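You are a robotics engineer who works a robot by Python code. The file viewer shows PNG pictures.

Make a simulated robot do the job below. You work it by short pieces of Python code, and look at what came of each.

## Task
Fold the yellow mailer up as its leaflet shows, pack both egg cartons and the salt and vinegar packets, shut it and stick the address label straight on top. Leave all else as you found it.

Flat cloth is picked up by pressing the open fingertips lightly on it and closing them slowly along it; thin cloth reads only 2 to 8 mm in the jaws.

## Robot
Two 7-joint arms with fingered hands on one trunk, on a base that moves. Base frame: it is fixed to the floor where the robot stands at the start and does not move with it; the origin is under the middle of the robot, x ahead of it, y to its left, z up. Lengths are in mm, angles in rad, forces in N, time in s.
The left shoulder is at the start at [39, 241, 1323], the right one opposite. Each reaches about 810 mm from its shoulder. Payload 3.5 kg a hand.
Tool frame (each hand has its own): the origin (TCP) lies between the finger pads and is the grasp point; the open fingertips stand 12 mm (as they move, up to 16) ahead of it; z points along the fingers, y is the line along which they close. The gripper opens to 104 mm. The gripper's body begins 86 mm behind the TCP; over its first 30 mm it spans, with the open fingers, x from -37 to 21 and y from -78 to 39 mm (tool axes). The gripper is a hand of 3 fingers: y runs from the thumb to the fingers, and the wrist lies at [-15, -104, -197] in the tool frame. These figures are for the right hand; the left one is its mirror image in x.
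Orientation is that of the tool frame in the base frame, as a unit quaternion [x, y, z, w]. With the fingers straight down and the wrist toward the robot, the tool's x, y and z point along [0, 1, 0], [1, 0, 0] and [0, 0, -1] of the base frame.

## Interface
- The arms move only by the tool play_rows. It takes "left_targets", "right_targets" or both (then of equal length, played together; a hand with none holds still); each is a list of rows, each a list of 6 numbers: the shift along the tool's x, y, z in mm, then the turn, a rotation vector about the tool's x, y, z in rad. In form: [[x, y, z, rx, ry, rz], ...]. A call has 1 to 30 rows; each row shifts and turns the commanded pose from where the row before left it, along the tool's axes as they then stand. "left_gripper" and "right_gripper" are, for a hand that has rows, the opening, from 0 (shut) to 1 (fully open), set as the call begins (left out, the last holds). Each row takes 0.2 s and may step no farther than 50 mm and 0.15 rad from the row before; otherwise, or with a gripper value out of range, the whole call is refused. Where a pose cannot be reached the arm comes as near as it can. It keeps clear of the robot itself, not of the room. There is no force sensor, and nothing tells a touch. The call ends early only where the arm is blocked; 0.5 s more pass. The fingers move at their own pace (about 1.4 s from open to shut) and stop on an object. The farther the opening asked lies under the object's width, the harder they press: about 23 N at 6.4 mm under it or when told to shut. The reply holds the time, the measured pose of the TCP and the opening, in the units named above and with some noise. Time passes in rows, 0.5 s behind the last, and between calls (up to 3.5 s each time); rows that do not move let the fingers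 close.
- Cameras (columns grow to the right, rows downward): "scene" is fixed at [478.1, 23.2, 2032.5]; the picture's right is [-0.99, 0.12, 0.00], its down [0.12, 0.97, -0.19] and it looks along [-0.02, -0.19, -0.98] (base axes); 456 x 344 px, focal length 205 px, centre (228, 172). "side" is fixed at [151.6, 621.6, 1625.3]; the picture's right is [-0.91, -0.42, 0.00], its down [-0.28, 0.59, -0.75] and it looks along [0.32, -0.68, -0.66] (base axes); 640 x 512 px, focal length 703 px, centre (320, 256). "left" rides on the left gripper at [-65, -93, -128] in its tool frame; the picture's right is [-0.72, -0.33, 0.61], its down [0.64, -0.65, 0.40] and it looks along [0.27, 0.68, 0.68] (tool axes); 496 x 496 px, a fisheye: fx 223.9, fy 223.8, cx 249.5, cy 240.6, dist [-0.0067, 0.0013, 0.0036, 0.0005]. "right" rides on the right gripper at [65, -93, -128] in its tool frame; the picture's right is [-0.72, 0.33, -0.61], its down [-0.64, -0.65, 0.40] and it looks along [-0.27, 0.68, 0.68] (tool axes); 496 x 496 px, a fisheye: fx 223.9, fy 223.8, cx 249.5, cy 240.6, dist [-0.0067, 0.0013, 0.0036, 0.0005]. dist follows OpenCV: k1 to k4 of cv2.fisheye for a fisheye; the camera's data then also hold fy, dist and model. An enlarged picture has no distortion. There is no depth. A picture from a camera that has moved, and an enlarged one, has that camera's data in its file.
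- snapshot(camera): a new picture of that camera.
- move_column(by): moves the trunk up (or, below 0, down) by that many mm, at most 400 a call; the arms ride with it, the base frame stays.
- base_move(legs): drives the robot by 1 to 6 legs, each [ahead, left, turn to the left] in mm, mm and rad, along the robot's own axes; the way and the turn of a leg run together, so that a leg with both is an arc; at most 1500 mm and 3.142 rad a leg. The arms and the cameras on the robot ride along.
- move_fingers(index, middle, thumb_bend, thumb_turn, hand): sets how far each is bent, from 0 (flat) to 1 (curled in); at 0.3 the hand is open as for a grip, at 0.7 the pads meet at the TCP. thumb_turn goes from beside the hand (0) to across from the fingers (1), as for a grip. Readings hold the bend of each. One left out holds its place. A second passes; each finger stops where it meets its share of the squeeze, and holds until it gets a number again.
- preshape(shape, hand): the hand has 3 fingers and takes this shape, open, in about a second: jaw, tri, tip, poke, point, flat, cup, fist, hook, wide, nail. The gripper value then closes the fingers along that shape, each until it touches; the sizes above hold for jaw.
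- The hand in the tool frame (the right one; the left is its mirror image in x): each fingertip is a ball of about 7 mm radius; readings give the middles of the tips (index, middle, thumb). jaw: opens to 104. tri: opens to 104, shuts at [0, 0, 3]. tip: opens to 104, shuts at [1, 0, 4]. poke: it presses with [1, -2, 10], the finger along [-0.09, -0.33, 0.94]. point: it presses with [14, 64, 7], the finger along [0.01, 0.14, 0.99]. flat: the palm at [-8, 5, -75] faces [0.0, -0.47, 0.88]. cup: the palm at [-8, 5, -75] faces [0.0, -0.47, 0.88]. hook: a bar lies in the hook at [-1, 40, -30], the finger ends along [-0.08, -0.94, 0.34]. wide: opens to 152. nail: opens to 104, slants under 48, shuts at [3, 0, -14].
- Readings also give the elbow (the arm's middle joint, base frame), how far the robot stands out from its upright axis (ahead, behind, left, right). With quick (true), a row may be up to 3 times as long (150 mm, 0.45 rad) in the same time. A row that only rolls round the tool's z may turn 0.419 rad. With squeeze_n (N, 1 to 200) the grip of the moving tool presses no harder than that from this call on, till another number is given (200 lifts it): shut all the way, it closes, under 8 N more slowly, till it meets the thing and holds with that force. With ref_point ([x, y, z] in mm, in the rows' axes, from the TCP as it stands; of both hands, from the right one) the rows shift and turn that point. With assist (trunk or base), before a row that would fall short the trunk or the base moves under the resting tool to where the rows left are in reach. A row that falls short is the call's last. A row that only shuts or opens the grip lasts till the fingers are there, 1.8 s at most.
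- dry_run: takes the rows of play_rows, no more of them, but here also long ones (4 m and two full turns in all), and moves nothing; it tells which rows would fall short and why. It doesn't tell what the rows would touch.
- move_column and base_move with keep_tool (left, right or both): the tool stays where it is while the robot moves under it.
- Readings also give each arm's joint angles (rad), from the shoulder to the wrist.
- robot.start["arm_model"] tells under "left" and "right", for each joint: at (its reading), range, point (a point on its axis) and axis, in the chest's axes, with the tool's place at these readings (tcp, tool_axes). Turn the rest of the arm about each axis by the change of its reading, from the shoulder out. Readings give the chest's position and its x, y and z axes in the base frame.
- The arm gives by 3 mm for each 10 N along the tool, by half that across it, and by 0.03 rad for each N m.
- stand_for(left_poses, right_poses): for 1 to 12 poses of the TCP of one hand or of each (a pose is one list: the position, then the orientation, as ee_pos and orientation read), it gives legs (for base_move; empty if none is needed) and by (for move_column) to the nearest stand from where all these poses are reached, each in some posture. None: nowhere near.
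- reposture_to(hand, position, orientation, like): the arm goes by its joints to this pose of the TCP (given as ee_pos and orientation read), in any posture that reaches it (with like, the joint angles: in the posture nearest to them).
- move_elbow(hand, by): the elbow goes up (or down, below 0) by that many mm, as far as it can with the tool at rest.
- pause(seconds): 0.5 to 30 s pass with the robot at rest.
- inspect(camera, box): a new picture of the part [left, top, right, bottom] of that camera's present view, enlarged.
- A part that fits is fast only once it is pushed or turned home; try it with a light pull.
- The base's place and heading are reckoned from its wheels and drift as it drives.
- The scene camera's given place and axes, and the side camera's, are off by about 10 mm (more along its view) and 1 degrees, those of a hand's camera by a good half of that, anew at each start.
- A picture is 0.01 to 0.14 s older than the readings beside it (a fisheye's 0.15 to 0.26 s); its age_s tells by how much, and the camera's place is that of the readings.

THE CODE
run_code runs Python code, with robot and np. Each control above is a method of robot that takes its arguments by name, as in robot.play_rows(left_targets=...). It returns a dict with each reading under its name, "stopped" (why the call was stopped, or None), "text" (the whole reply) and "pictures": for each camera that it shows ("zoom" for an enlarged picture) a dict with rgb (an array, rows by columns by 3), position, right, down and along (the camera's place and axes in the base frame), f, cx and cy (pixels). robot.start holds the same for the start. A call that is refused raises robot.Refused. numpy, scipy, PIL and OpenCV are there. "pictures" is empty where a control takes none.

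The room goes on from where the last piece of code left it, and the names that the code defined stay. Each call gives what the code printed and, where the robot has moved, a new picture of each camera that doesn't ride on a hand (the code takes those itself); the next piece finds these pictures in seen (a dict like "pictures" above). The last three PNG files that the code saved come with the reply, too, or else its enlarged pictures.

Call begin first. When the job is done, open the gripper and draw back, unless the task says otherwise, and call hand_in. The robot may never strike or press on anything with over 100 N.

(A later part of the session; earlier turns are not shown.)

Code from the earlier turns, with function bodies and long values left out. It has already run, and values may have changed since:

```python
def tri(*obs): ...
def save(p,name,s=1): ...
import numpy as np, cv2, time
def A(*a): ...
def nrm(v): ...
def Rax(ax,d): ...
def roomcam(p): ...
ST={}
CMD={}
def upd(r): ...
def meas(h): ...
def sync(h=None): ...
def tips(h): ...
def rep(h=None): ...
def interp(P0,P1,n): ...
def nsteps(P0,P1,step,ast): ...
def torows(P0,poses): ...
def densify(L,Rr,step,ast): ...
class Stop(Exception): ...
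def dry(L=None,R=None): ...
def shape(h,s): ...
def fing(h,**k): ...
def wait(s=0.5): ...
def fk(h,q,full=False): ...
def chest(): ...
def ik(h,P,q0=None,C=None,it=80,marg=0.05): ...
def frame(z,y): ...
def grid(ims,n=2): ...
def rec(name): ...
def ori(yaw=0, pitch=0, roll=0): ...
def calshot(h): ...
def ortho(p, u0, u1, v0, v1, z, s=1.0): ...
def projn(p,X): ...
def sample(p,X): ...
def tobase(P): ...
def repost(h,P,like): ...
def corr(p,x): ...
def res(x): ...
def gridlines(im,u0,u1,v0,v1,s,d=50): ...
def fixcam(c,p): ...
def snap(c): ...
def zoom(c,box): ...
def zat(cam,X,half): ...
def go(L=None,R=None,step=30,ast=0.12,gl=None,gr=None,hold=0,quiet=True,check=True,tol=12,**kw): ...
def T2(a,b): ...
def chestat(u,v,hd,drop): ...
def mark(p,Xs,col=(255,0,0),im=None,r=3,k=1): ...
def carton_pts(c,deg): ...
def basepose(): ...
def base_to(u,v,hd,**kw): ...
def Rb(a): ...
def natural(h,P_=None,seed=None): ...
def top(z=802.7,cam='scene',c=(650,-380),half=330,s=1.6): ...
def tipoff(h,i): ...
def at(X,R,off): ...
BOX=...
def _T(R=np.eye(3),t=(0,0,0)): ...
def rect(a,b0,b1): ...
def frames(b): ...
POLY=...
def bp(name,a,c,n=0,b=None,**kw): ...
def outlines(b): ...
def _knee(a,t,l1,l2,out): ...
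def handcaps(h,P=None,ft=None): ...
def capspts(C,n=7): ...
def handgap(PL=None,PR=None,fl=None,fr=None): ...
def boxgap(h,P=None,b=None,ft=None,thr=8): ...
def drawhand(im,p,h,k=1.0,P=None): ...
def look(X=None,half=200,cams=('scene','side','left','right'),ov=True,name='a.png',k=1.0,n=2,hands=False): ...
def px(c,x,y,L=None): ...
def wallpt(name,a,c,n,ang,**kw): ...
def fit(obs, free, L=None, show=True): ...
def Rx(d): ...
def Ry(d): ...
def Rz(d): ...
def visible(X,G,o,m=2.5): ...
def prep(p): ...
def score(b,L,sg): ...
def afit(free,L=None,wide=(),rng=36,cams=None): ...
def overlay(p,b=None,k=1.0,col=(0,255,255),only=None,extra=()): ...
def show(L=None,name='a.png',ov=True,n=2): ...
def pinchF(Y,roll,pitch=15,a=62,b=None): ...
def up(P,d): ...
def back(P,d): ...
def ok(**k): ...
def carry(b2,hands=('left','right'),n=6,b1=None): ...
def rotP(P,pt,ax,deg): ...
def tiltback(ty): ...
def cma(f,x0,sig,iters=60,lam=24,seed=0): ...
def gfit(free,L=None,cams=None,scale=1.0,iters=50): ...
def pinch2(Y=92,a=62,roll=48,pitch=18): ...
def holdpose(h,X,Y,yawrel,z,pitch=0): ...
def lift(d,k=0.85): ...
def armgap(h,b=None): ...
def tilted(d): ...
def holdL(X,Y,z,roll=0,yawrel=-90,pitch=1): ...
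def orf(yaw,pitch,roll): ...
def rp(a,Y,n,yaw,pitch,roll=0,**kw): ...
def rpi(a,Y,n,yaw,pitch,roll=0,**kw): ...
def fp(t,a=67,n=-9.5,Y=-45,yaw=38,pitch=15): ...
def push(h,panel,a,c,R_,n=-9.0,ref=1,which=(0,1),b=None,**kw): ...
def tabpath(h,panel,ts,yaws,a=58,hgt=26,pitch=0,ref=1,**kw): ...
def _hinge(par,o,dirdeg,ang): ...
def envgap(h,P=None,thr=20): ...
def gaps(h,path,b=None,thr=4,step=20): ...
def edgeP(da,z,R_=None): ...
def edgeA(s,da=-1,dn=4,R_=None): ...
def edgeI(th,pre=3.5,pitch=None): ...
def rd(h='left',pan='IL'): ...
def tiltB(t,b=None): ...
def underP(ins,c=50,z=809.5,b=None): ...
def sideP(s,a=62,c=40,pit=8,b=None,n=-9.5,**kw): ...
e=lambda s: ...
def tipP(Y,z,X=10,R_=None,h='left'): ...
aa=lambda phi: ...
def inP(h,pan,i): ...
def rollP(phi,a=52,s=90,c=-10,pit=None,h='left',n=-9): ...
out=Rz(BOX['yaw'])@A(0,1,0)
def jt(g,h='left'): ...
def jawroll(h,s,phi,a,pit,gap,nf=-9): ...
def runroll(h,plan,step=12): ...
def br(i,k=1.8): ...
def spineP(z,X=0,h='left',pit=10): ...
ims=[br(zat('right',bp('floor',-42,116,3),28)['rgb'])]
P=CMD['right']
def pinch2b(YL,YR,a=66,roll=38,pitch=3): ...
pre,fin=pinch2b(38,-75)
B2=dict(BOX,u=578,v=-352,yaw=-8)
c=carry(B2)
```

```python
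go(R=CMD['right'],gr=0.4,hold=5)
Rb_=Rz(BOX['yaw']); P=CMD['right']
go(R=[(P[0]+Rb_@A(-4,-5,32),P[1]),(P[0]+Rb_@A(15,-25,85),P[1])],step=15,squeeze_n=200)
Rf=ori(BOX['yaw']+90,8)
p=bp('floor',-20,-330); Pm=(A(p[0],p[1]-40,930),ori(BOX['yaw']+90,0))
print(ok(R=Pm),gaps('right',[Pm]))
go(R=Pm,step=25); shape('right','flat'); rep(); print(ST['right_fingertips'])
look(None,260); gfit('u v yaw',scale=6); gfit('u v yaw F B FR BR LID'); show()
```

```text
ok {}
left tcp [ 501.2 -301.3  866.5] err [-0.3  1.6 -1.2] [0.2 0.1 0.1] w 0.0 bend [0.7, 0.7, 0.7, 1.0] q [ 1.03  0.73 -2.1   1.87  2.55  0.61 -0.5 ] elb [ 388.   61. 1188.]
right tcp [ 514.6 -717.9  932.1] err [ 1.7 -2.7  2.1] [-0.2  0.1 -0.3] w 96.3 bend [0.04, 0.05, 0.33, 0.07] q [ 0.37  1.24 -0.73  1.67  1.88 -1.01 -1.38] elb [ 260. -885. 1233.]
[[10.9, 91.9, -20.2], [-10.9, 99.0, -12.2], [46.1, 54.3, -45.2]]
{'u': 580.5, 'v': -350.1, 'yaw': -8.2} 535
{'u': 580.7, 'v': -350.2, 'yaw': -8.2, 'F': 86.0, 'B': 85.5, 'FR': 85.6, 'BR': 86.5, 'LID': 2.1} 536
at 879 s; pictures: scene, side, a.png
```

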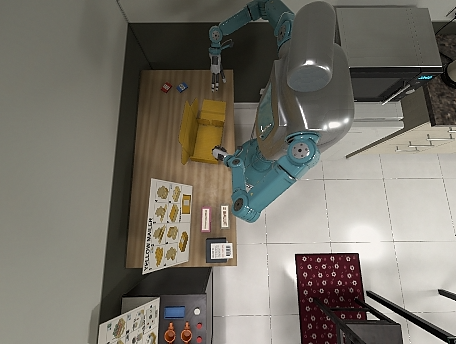

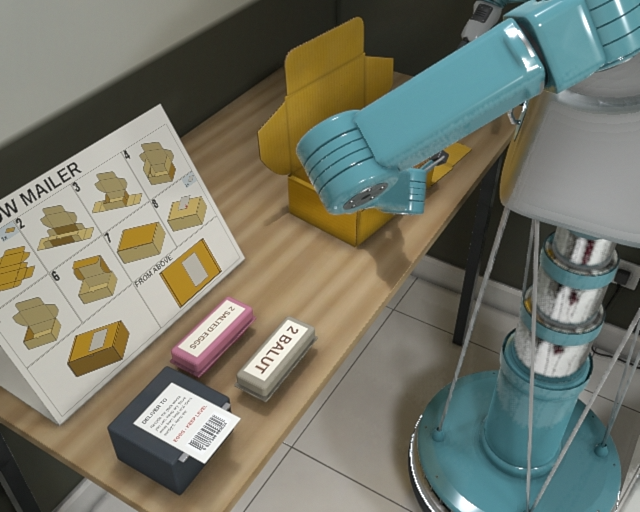

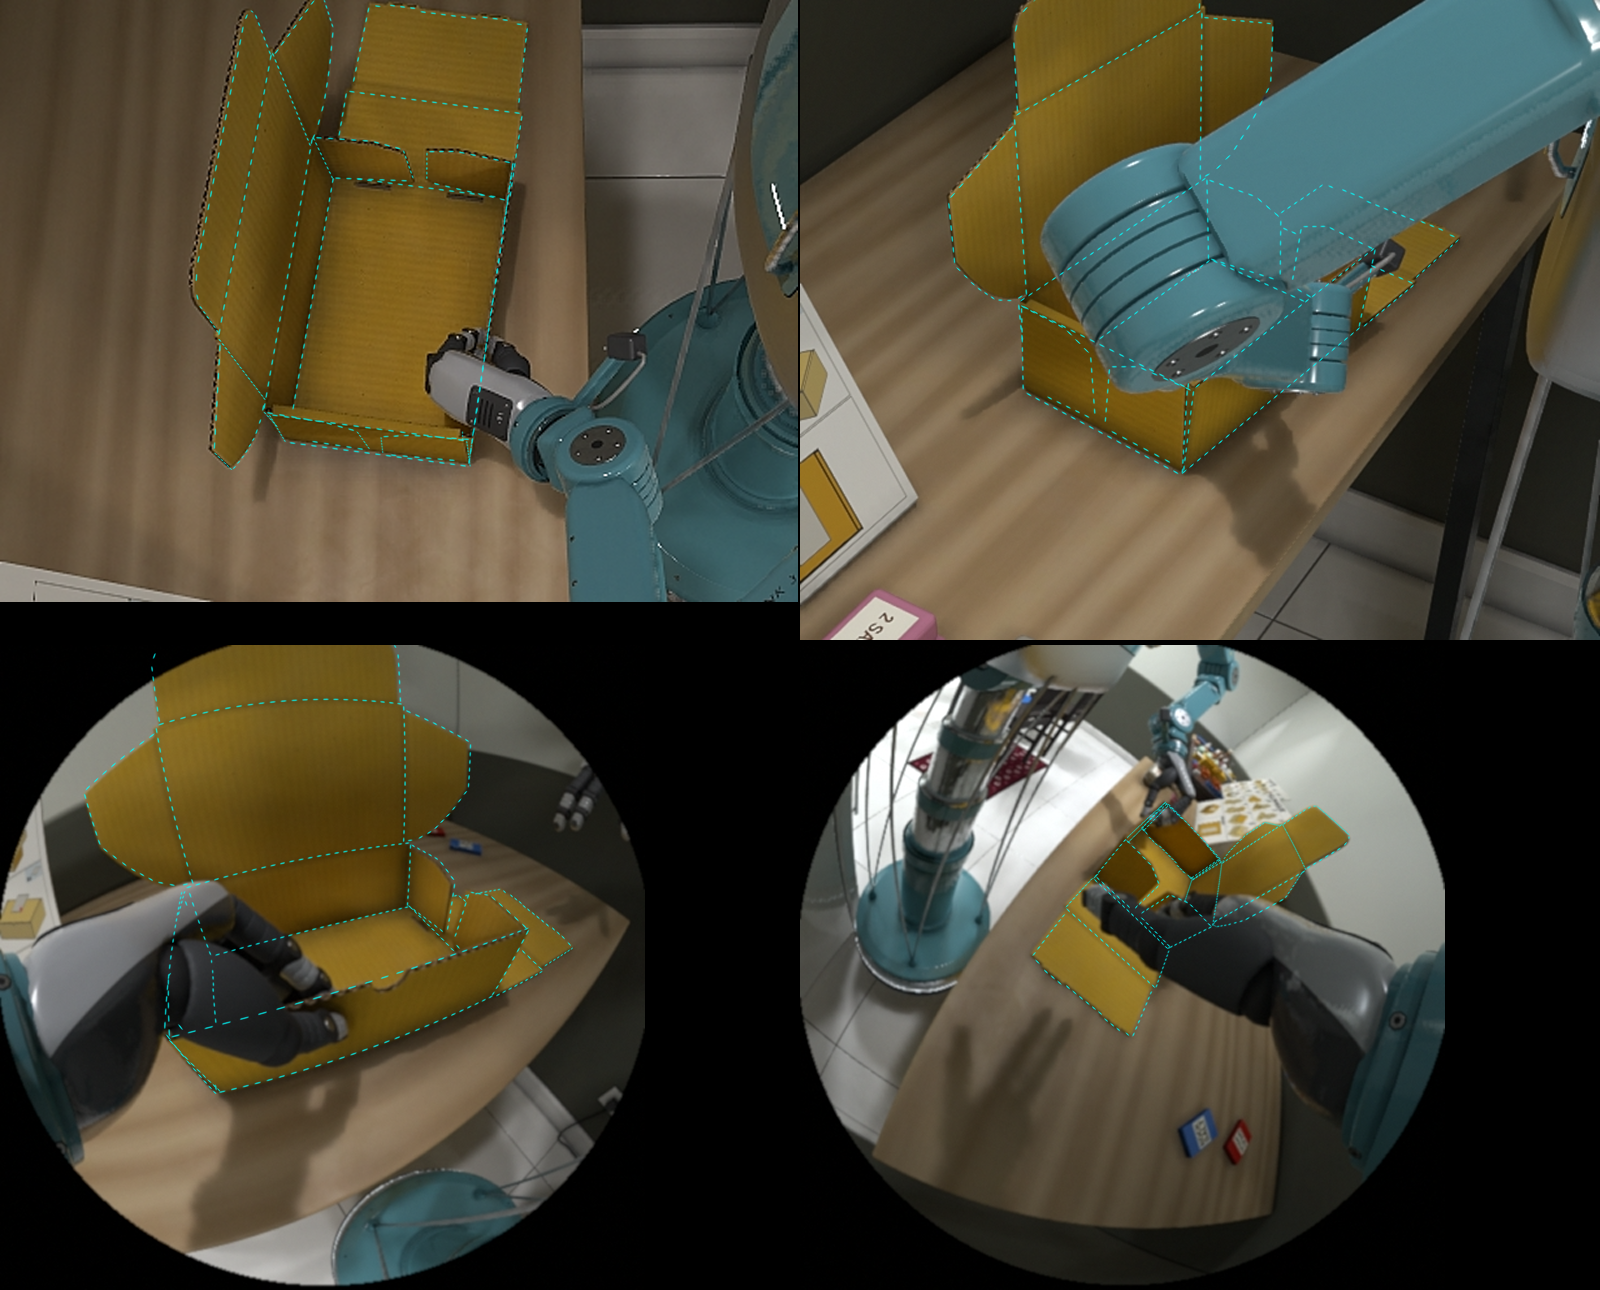

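```python
wait(1.0); print(ST['right_fingertips'])
BT=tiltB(18)
def underR(ins,X=-46,z=809.5,b=None,pit=8):
    b=b or BT; p=bp('IR',80-ins,X,0,b); p[2]=z; return at(p,ori(b['yaw']+90,pit),tipoff('right',1))
print(bp('IR',80,-46,0,BT),bp('IR',80,46,0,BT))
pth=[up(underR(-28),50),up(underR(-28),4)]
print(gaps('right',pth),ok(R=pth))
q,e,pts=ik('right',pth[-1],ST['right_joints'] if 'right_joints' in ST else None) if False else (None,None,None)
go(R=pth,step=25); rep('right')
go(**carry(BT,hands=('left',)),step=8,ast=0.04)
BOX.update(BT)
look(None,260); gfit('u v yaw z tx ty F B',scale=5); gfit('u v yaw z tx ty F B LID SR'); show()
```

```text
[[11.9, 96.6, -24.0], [-11.1, 106.1, -19.5], [40.3, 56.7, -46.9]]
[ 499.81 -636.59  841.36] [ 586.42 -649.07  812.93]
{} ok
right tcp [ 471.1 -765.4  779.7] err [ 0.9 -1.4  0.3] [ 0.1 -0.1 -0.1] w 0.0 bend [0.0, 0.0, 0.32, 0.0] q [ 0.26  0.92 -0.71  0.94  2.11 -1.13 -2.12] elb [ 264. -831. 1146.]
{'u': 582.2, 'v': -351.3, 'yaw': -7.6, 'z': 826.9, 'tx': 0.0, 'ty': 18.8, 'F': 85.7, 'B': 85.3} 550
{'u': 583.2, 'v': -350.5, 'yaw': -7.8, 'z': 826.8, 'tx': 0.3, 'ty': 18.6, 'F': 85.4, 'B': 85.8, 'LID': 1.7, 'SR': 0.7} 554
at 884 s; pictures: scene, side, a.png
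```

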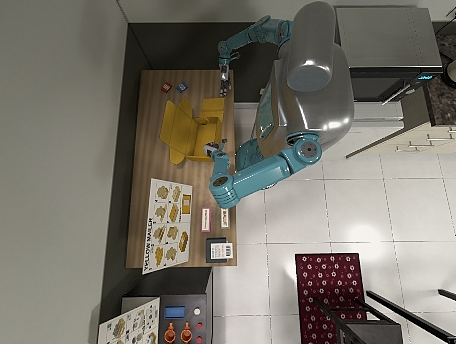

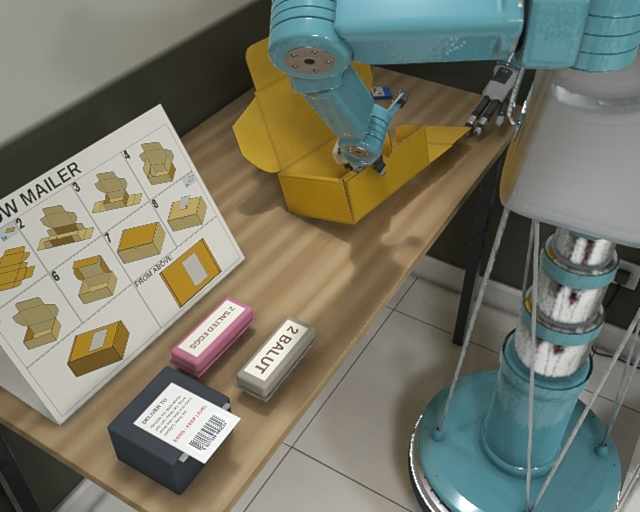

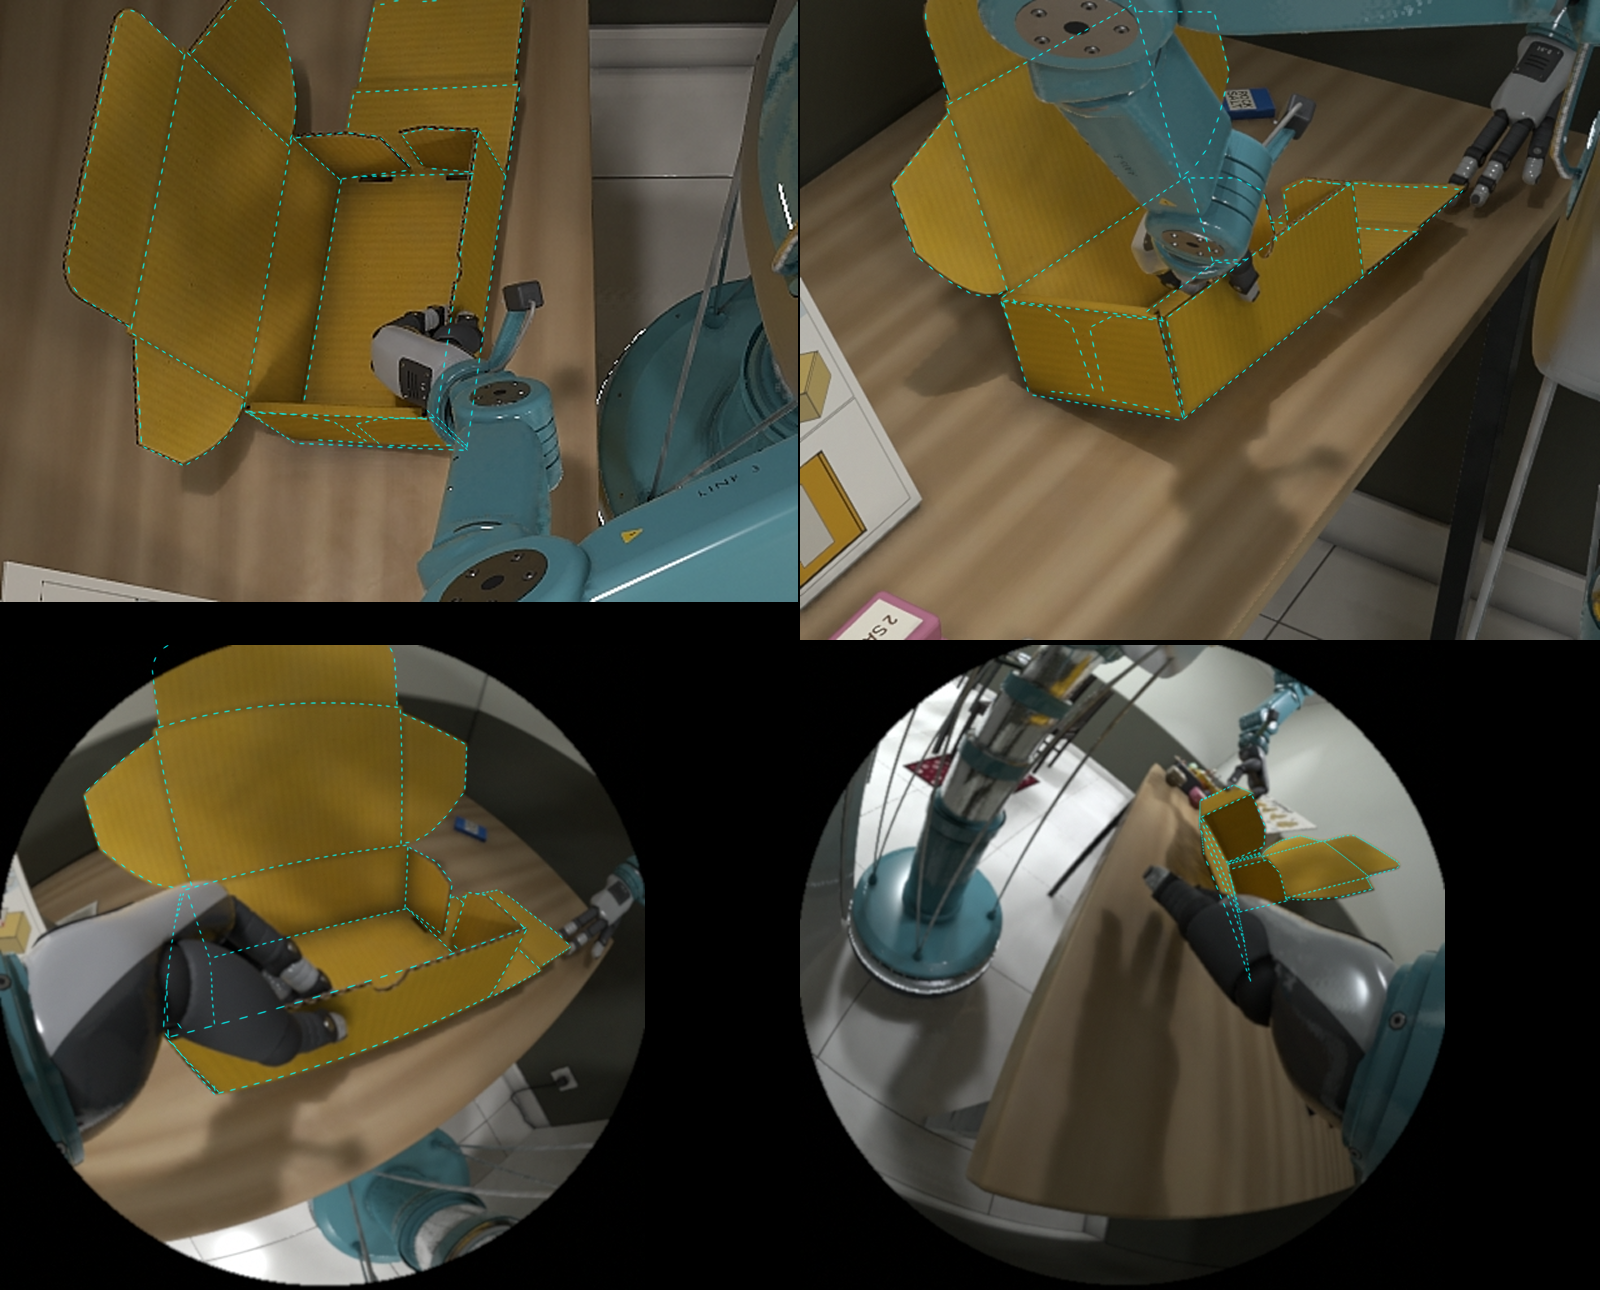

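```python
BT=dict(BOX)
pth=[underR(-22,-43),underR(16,-43)]
print(gaps('right',pth))
go(R=pth,step=10)
p0=bp('floor',80.4,0,-1.35,BT); B0=dict(BT,ty=0.0,tx=0,z=801.8); d=p0-bp('floor',80.4,0,-1.35,B0); B0['u']+=d[0];B0['v']+=d[1]
P0=CMD['right']; inw=Rz(BOX['yaw'])@A(0,1,0)
c=carry(B0,hands=('left',),b1=BT)['L']; c[-1]=(c[-1][0]+A(0,0,-1.5),c[-1][1])
go(R=[(P0[0]+inw*6*(i+1)/6+A(0,0,0.5*(i+1)),P0[1]) for i in range(6)],L=c,step=8,ast=0.04)
BOX.update(B0); BOX['SR']=13
P1=CMD['right']; e=lambda s:bp('IR',80,-46,-1.4,SR=s)
go(R=[(P1[0]+e(s)-e(13),P1[1]) for s in (17,21,25,30,35)],step=10)
BOX.update(SR=30,PR=3,IR=3)
look(bp('SR',20,0,0),240); gfit('u v yaw SR PR',scale=6); gfit('u v yaw F B SR PR'); show(); print([inP('right','IR',i) for i in range(3)])
```

```text
{('table', 'middle2'): 2, ('IR', 'middle2'): 0}
{'u': 580.0, 'v': -349.5, 'yaw': -7.0, 'SR': 19.2, 'PR': -10.6} 418
{'u': 580.2, 'v': -349.5, 'yaw': -6.9, 'F': 85.7, 'B': 85.9, 'SR': 19.3, 'PR': -11.2} 419
[array([ 55.3, -63.6,  35.5]), array([ 46.5, -40.6,  31.6]), array([100.1, -92.7,  44.3])]
at 891 s; pictures: scene, side, a.png
```

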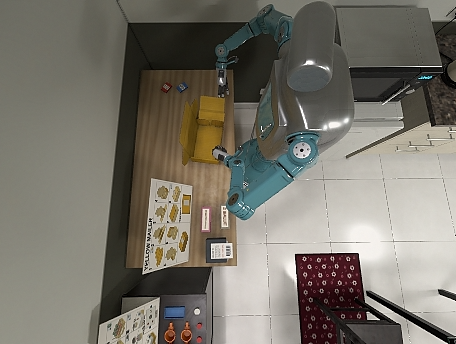

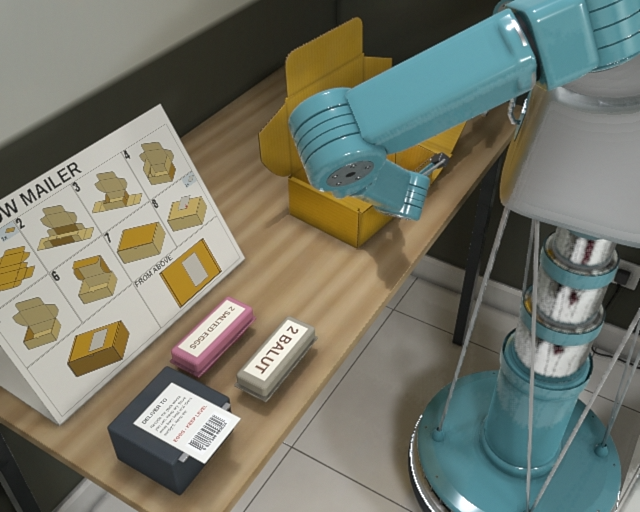

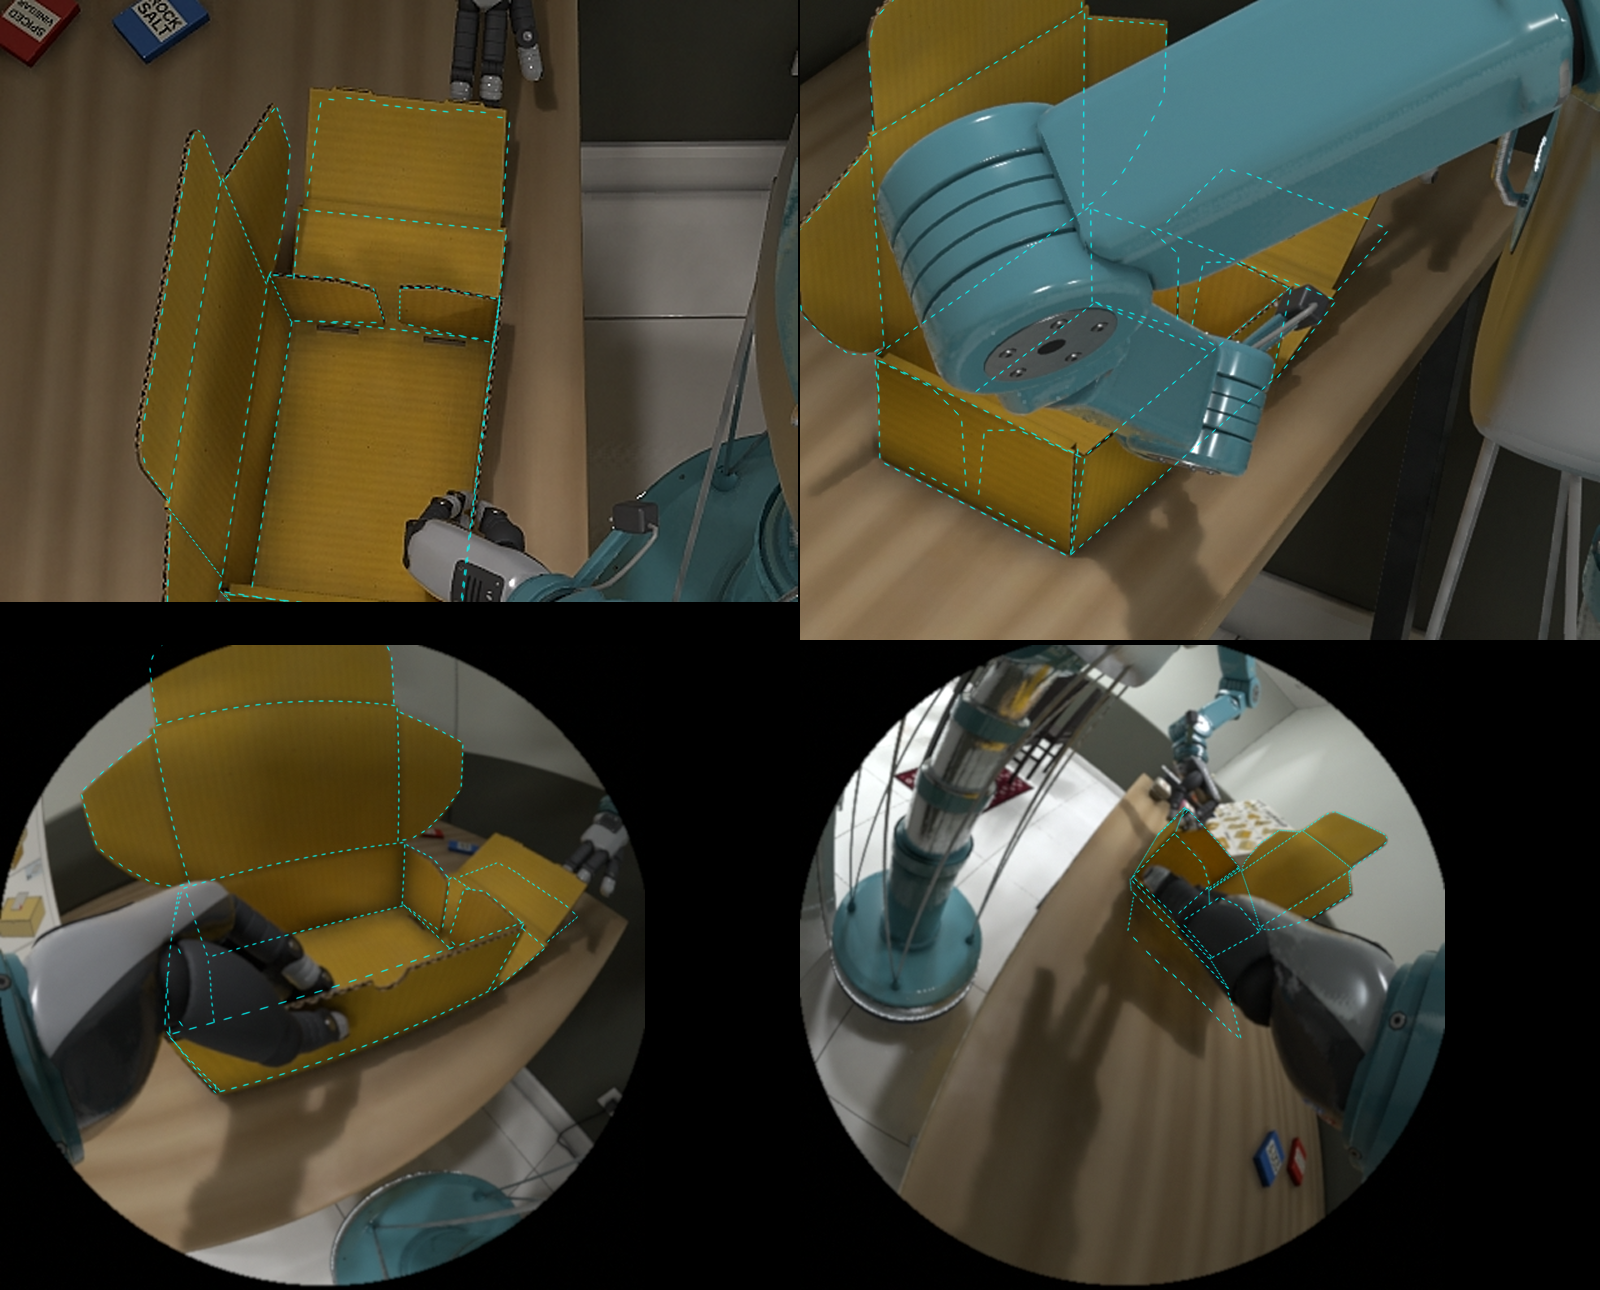

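```python
BOX.update(SR=24,PR=11,IR=11); gfit('SR PR',scale=4); print([inP('right','IR',i) for i in range(2)])
P1=CMD['right']; s0=BOX['SR']; e=lambda s:bp('IR',70,-45,-1.4,SR=s)
go(R=[(P1[0]+e(s0+d)-e(s0),P1[1]) for d in (4,8,12,16,20,24)],step=10)
BOX['SR']=s0+24
look(bp('SR',20,0,0),240); gfit('u v yaw SR PR',scale=6)
P1=CMD['right']; s0=BOX['SR']
pth=[(P1[0]+e(s0-d)-e(s0),P1[1]) for d in (8,16,24)]
pth.append((pth[-1][0]+Rz(BOX['yaw'])@A(0,-35,-5),P1[1]))
go(R=pth,step=12); rep('right')
go(L=CMD['left'],gl=0.4,hold=5)
Rb_=Rz(BOX['yaw']); P=CMD['left']
go(L=[(P[0]+Rb_@A(-4,5,32),P[1]),(P[0]+Rb_@A(10,15,80),P[1])],step=15,squeeze_n=200)
BOX.update(SR=23,PR=2,IR=2)
look(bp('SR',0,0,0),260); gfit('u v yaw SR PR',scale=6); gfit('u v yaw F B SR PR FR BR'); show()
H=holdL(2,38,806.5,7,-88,1); print(gaps('left',[up(H,135),H]),ok(L=[up(H,135),H]))
```

```text
{'SR': 18.2, 'PR': -15.5} 420
[array([ 56.8, -63.6,  35.2]), array([ 47.9, -40.6,  31.7])]
{'u': 580.2, 'v': -349.2, 'yaw': -7.1, 'SR': 53.0, 'PR': -0.7} 474
right tcp [ 476.7 -741.4  845.7] err [-1.8 -0.3  0.4] [-0. -0. -0.] w 0.0 bend [0.0, 0.0, 0.32, 0.0] q [ 0.2   1.12 -0.72  1.34  2.13 -1.02 -1.88] elb [ 247. -868. 1189.]
{'u': 580.6, 'v': -349.1, 'yaw': -7.0, 'SR': 21.9, 'PR': 3.5} 492
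{'u': 580.7, 'v': -349.4, 'yaw': -7.1, 'F': 85.6, 'B': 86.0, 'SR': 22.3, 'PR': 2.6, 'FR': 84.7, 'BR': 87.7} 491
{('floor', 'thumb'): -9, ('table', 'thumb'): -6} ok
at 901 s; pictures: scene, side, a.png
```

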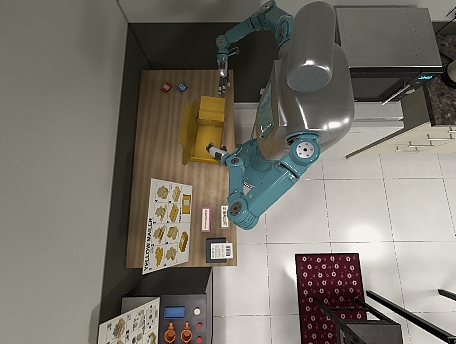

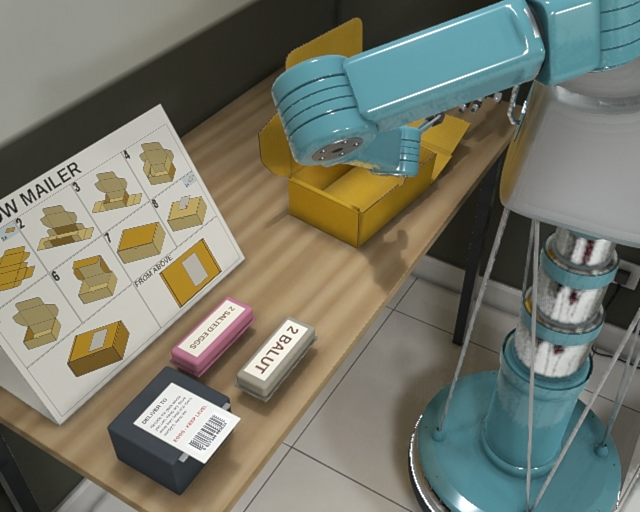

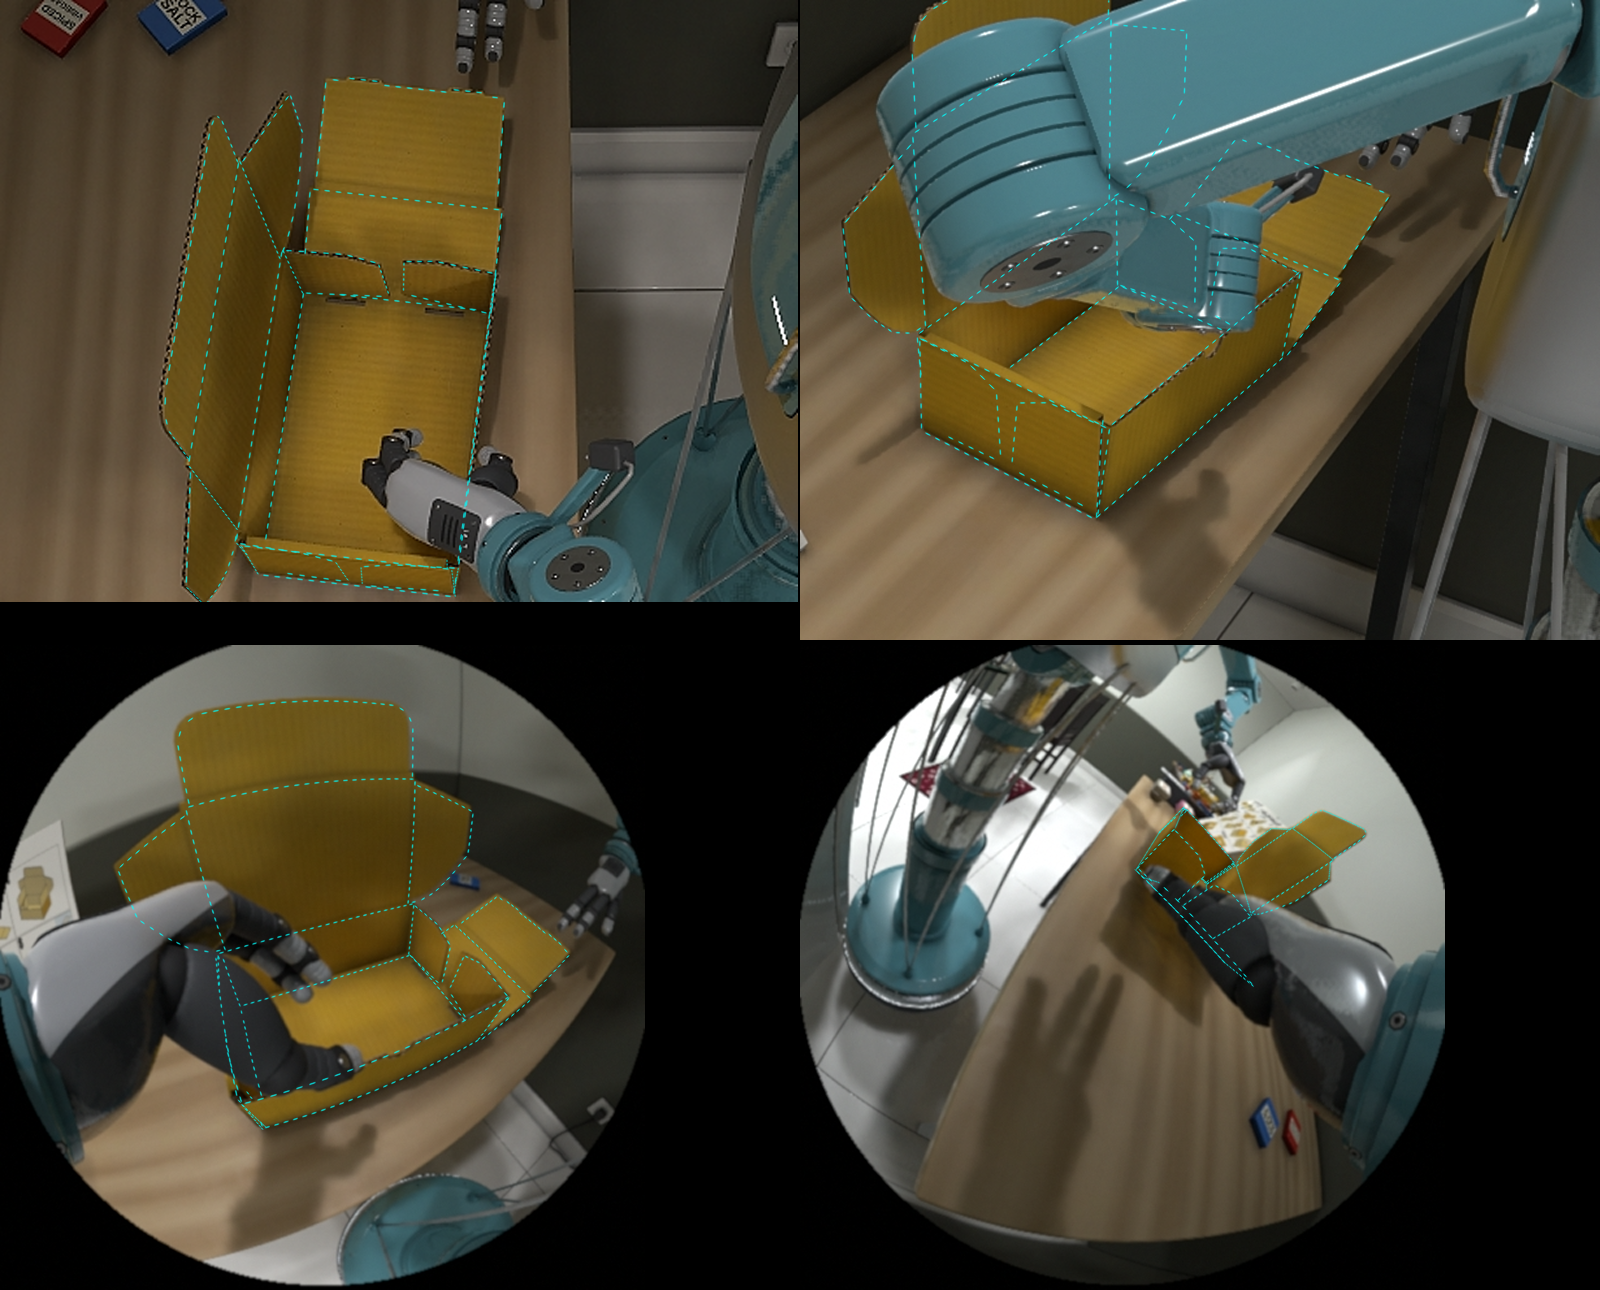

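```python
H=holdL(2,36,806.5,7,-88,1)
go(L=up(H,135),step=25,gl=0.85,hold=3)
print(gaps('left',[H],thr=12))
go(L=up(H,20),step=20); go(L=H,step=5); rep('left')
look(bp('DR',30,0,0),150); gfit('u v yaw B LID DR SR'); show()
print(POLY['DR'])
def pangap(p1,p2,b):
    G=frames(b); pl=np.array(POLY[p1],float); E=np.concatenate([np.linspace(pl[i],pl[(i+1)%len(pl)],25) for i in range(len(pl))])
    X=np.c_[E,np.zeros(len(E))]@G[p1][:3,:3].T+G[p1][:3,3]; L=(X-G[p2][:3,3])@G[p2][:3,:3]; q=np.array(POLY[p2],np.float32)
    d2=np.array([max(0,-cv2.pointPolygonTest(q,(float(x[0]),float(x[1])),True)) for x in L]); return round(float(np.hypot(d2,L[:,2]).min()),1)
for s in (45,55,60,65,70,75,80,85,90): print(s,min(pangap('IR','DR',dict(BOX,SR=s,PR=p,IR=p)) for p in (0,5,10)),min(pangap('DR','IR',dict(BOX,SR=s,PR=p,IR=p)) for p in (0,5,10)),pangap('SR','DR',dict(BOX,SR=s)))
```

```text
{('PL', 'thenar'): 11, ('IL', 'thenar'): 10, ('floor', 'thumb'): -9, ('table', 'thumb'): -6}
left tcp [ 588.  -314.7  812.6] err [ 0.9 -0.8  6.1] [ 0.1 -0.1 -0.1] w 88.9 bend [0.36, 0.36, 0.36, 0.98] q [ 1.14  0.34 -1.99  1.16  2.18 -0.41 -1.42] elb [ 448.  -45. 1191.]
{'u': 581.0, 'v': -348.4, 'yaw': -7.0, 'B': 88.0, 'LID': -1.2, 'DR': 12.5, 'SR': 22.6} 312
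[(0, 3), (15, 4.5), (35, 16), (55, 38), (75, 67), (75, 121), (0, 148)]
45 39.0 38.8 55.3
55 11.3 10.5 41.0
60 0.0 0.1 34.2
65 0.1 0.2 27.9
70 0.0 0.1 22.1
75 0.0 0.1 16.9
80 0.3 0.2 12.0
85 1.8 1.7 7.4
90 3.3 4.4 4.5
at 907 s; pictures: scene, side, a.png
```

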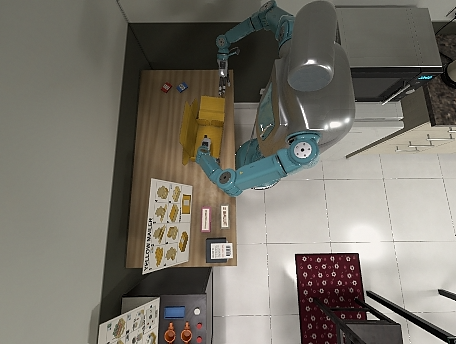

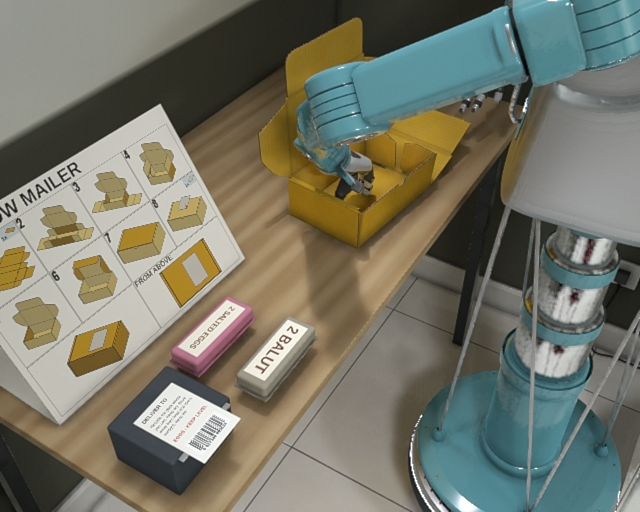

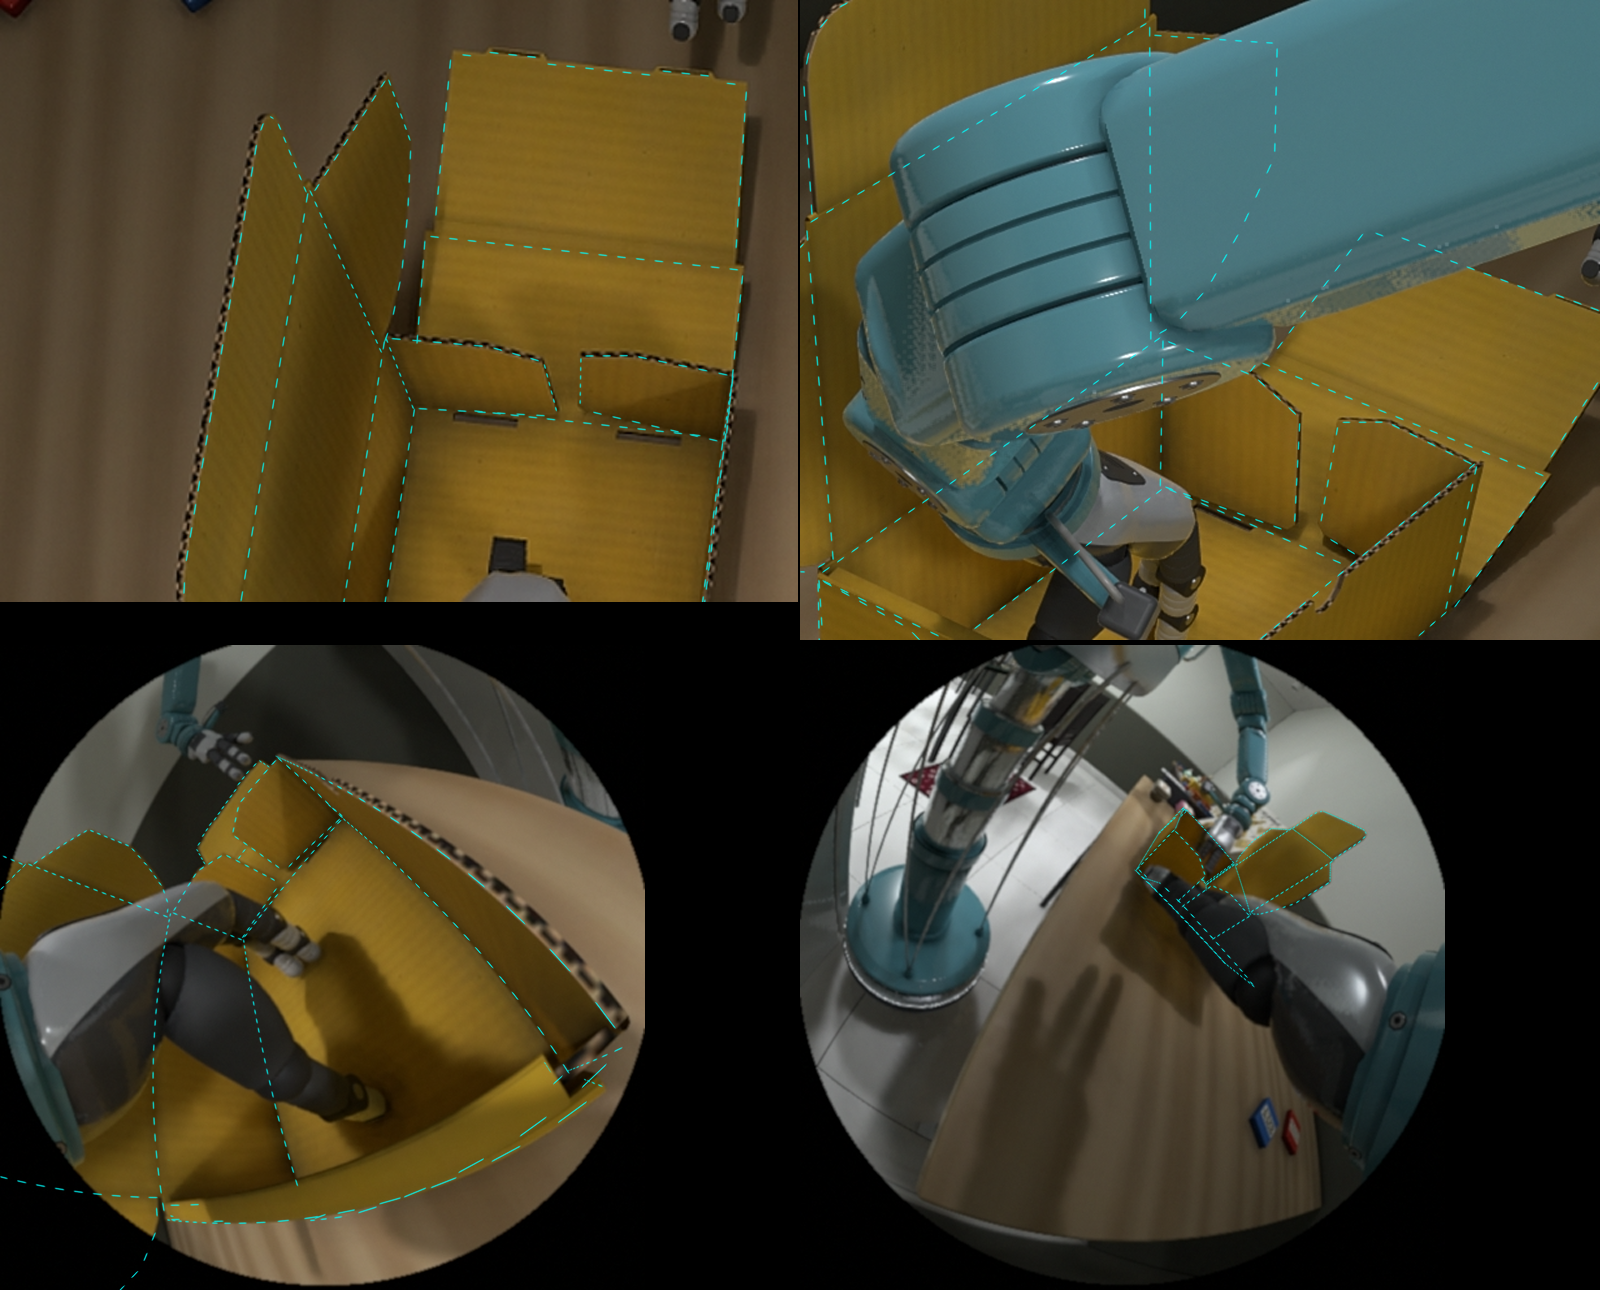

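```python
Rd=ori(BOX['yaw']+45,5)
pd=lambda ang,n=9: push('right','DR',52,62,Rd,n=n,DR=ang)
pth=[up(CMD['right'],90),pd(13,45),pd(13,14)]
print(gaps('right',pth),ok(R=pth),[boxgap('right',pd(a),dict(BOX,DR=a)) for a in (5,-10,-20)])
go(R=pth,step=25)
go(R=[pd(a) for a in (10,5,0,-5,-10,-15,-20)],step=6)
BOX['DR']=-10
look(bp('DR',30,70,0),170); gfit('B LID DR',scale=5)
go(R=[pd(0),pd(13,35)],step=12)
BOX['DR']=3
look(bp('DR',30,70,0),170); gfit('B LID DR',scale=5); gfit('u v yaw B LID DR T'); show()
for s in (55,60,65,70,75,80,85,90): print(s,min(pangap('IR','DR',dict(BOX,SR=s,PR=p,IR=p)) for p in (0,5,10)),end='; ')
```

```text
{} ok [[('DR', 'middle2', 0)], [('DR', 'middle2', 0)], [('DR', 'middle2', 0)]]
{'B': 85.3, 'LID': -5.1, 'DR': -11.7} 460
{'B': 85.3, 'LID': -2.5, 'DR': -1.9} 417
{'u': 580.7, 'v': -349.2, 'yaw': -7.3, 'B': 85.2, 'LID': -3.1, 'DR': -2.2, 'T': 2.7} 439
55 25.5; 60 20.6; 65 17.5; 70 15.2; 75 13.6; 80 12.5; 85 11.6; 90 11.3;
at 915 s; pictures: scene, side, a.png
```

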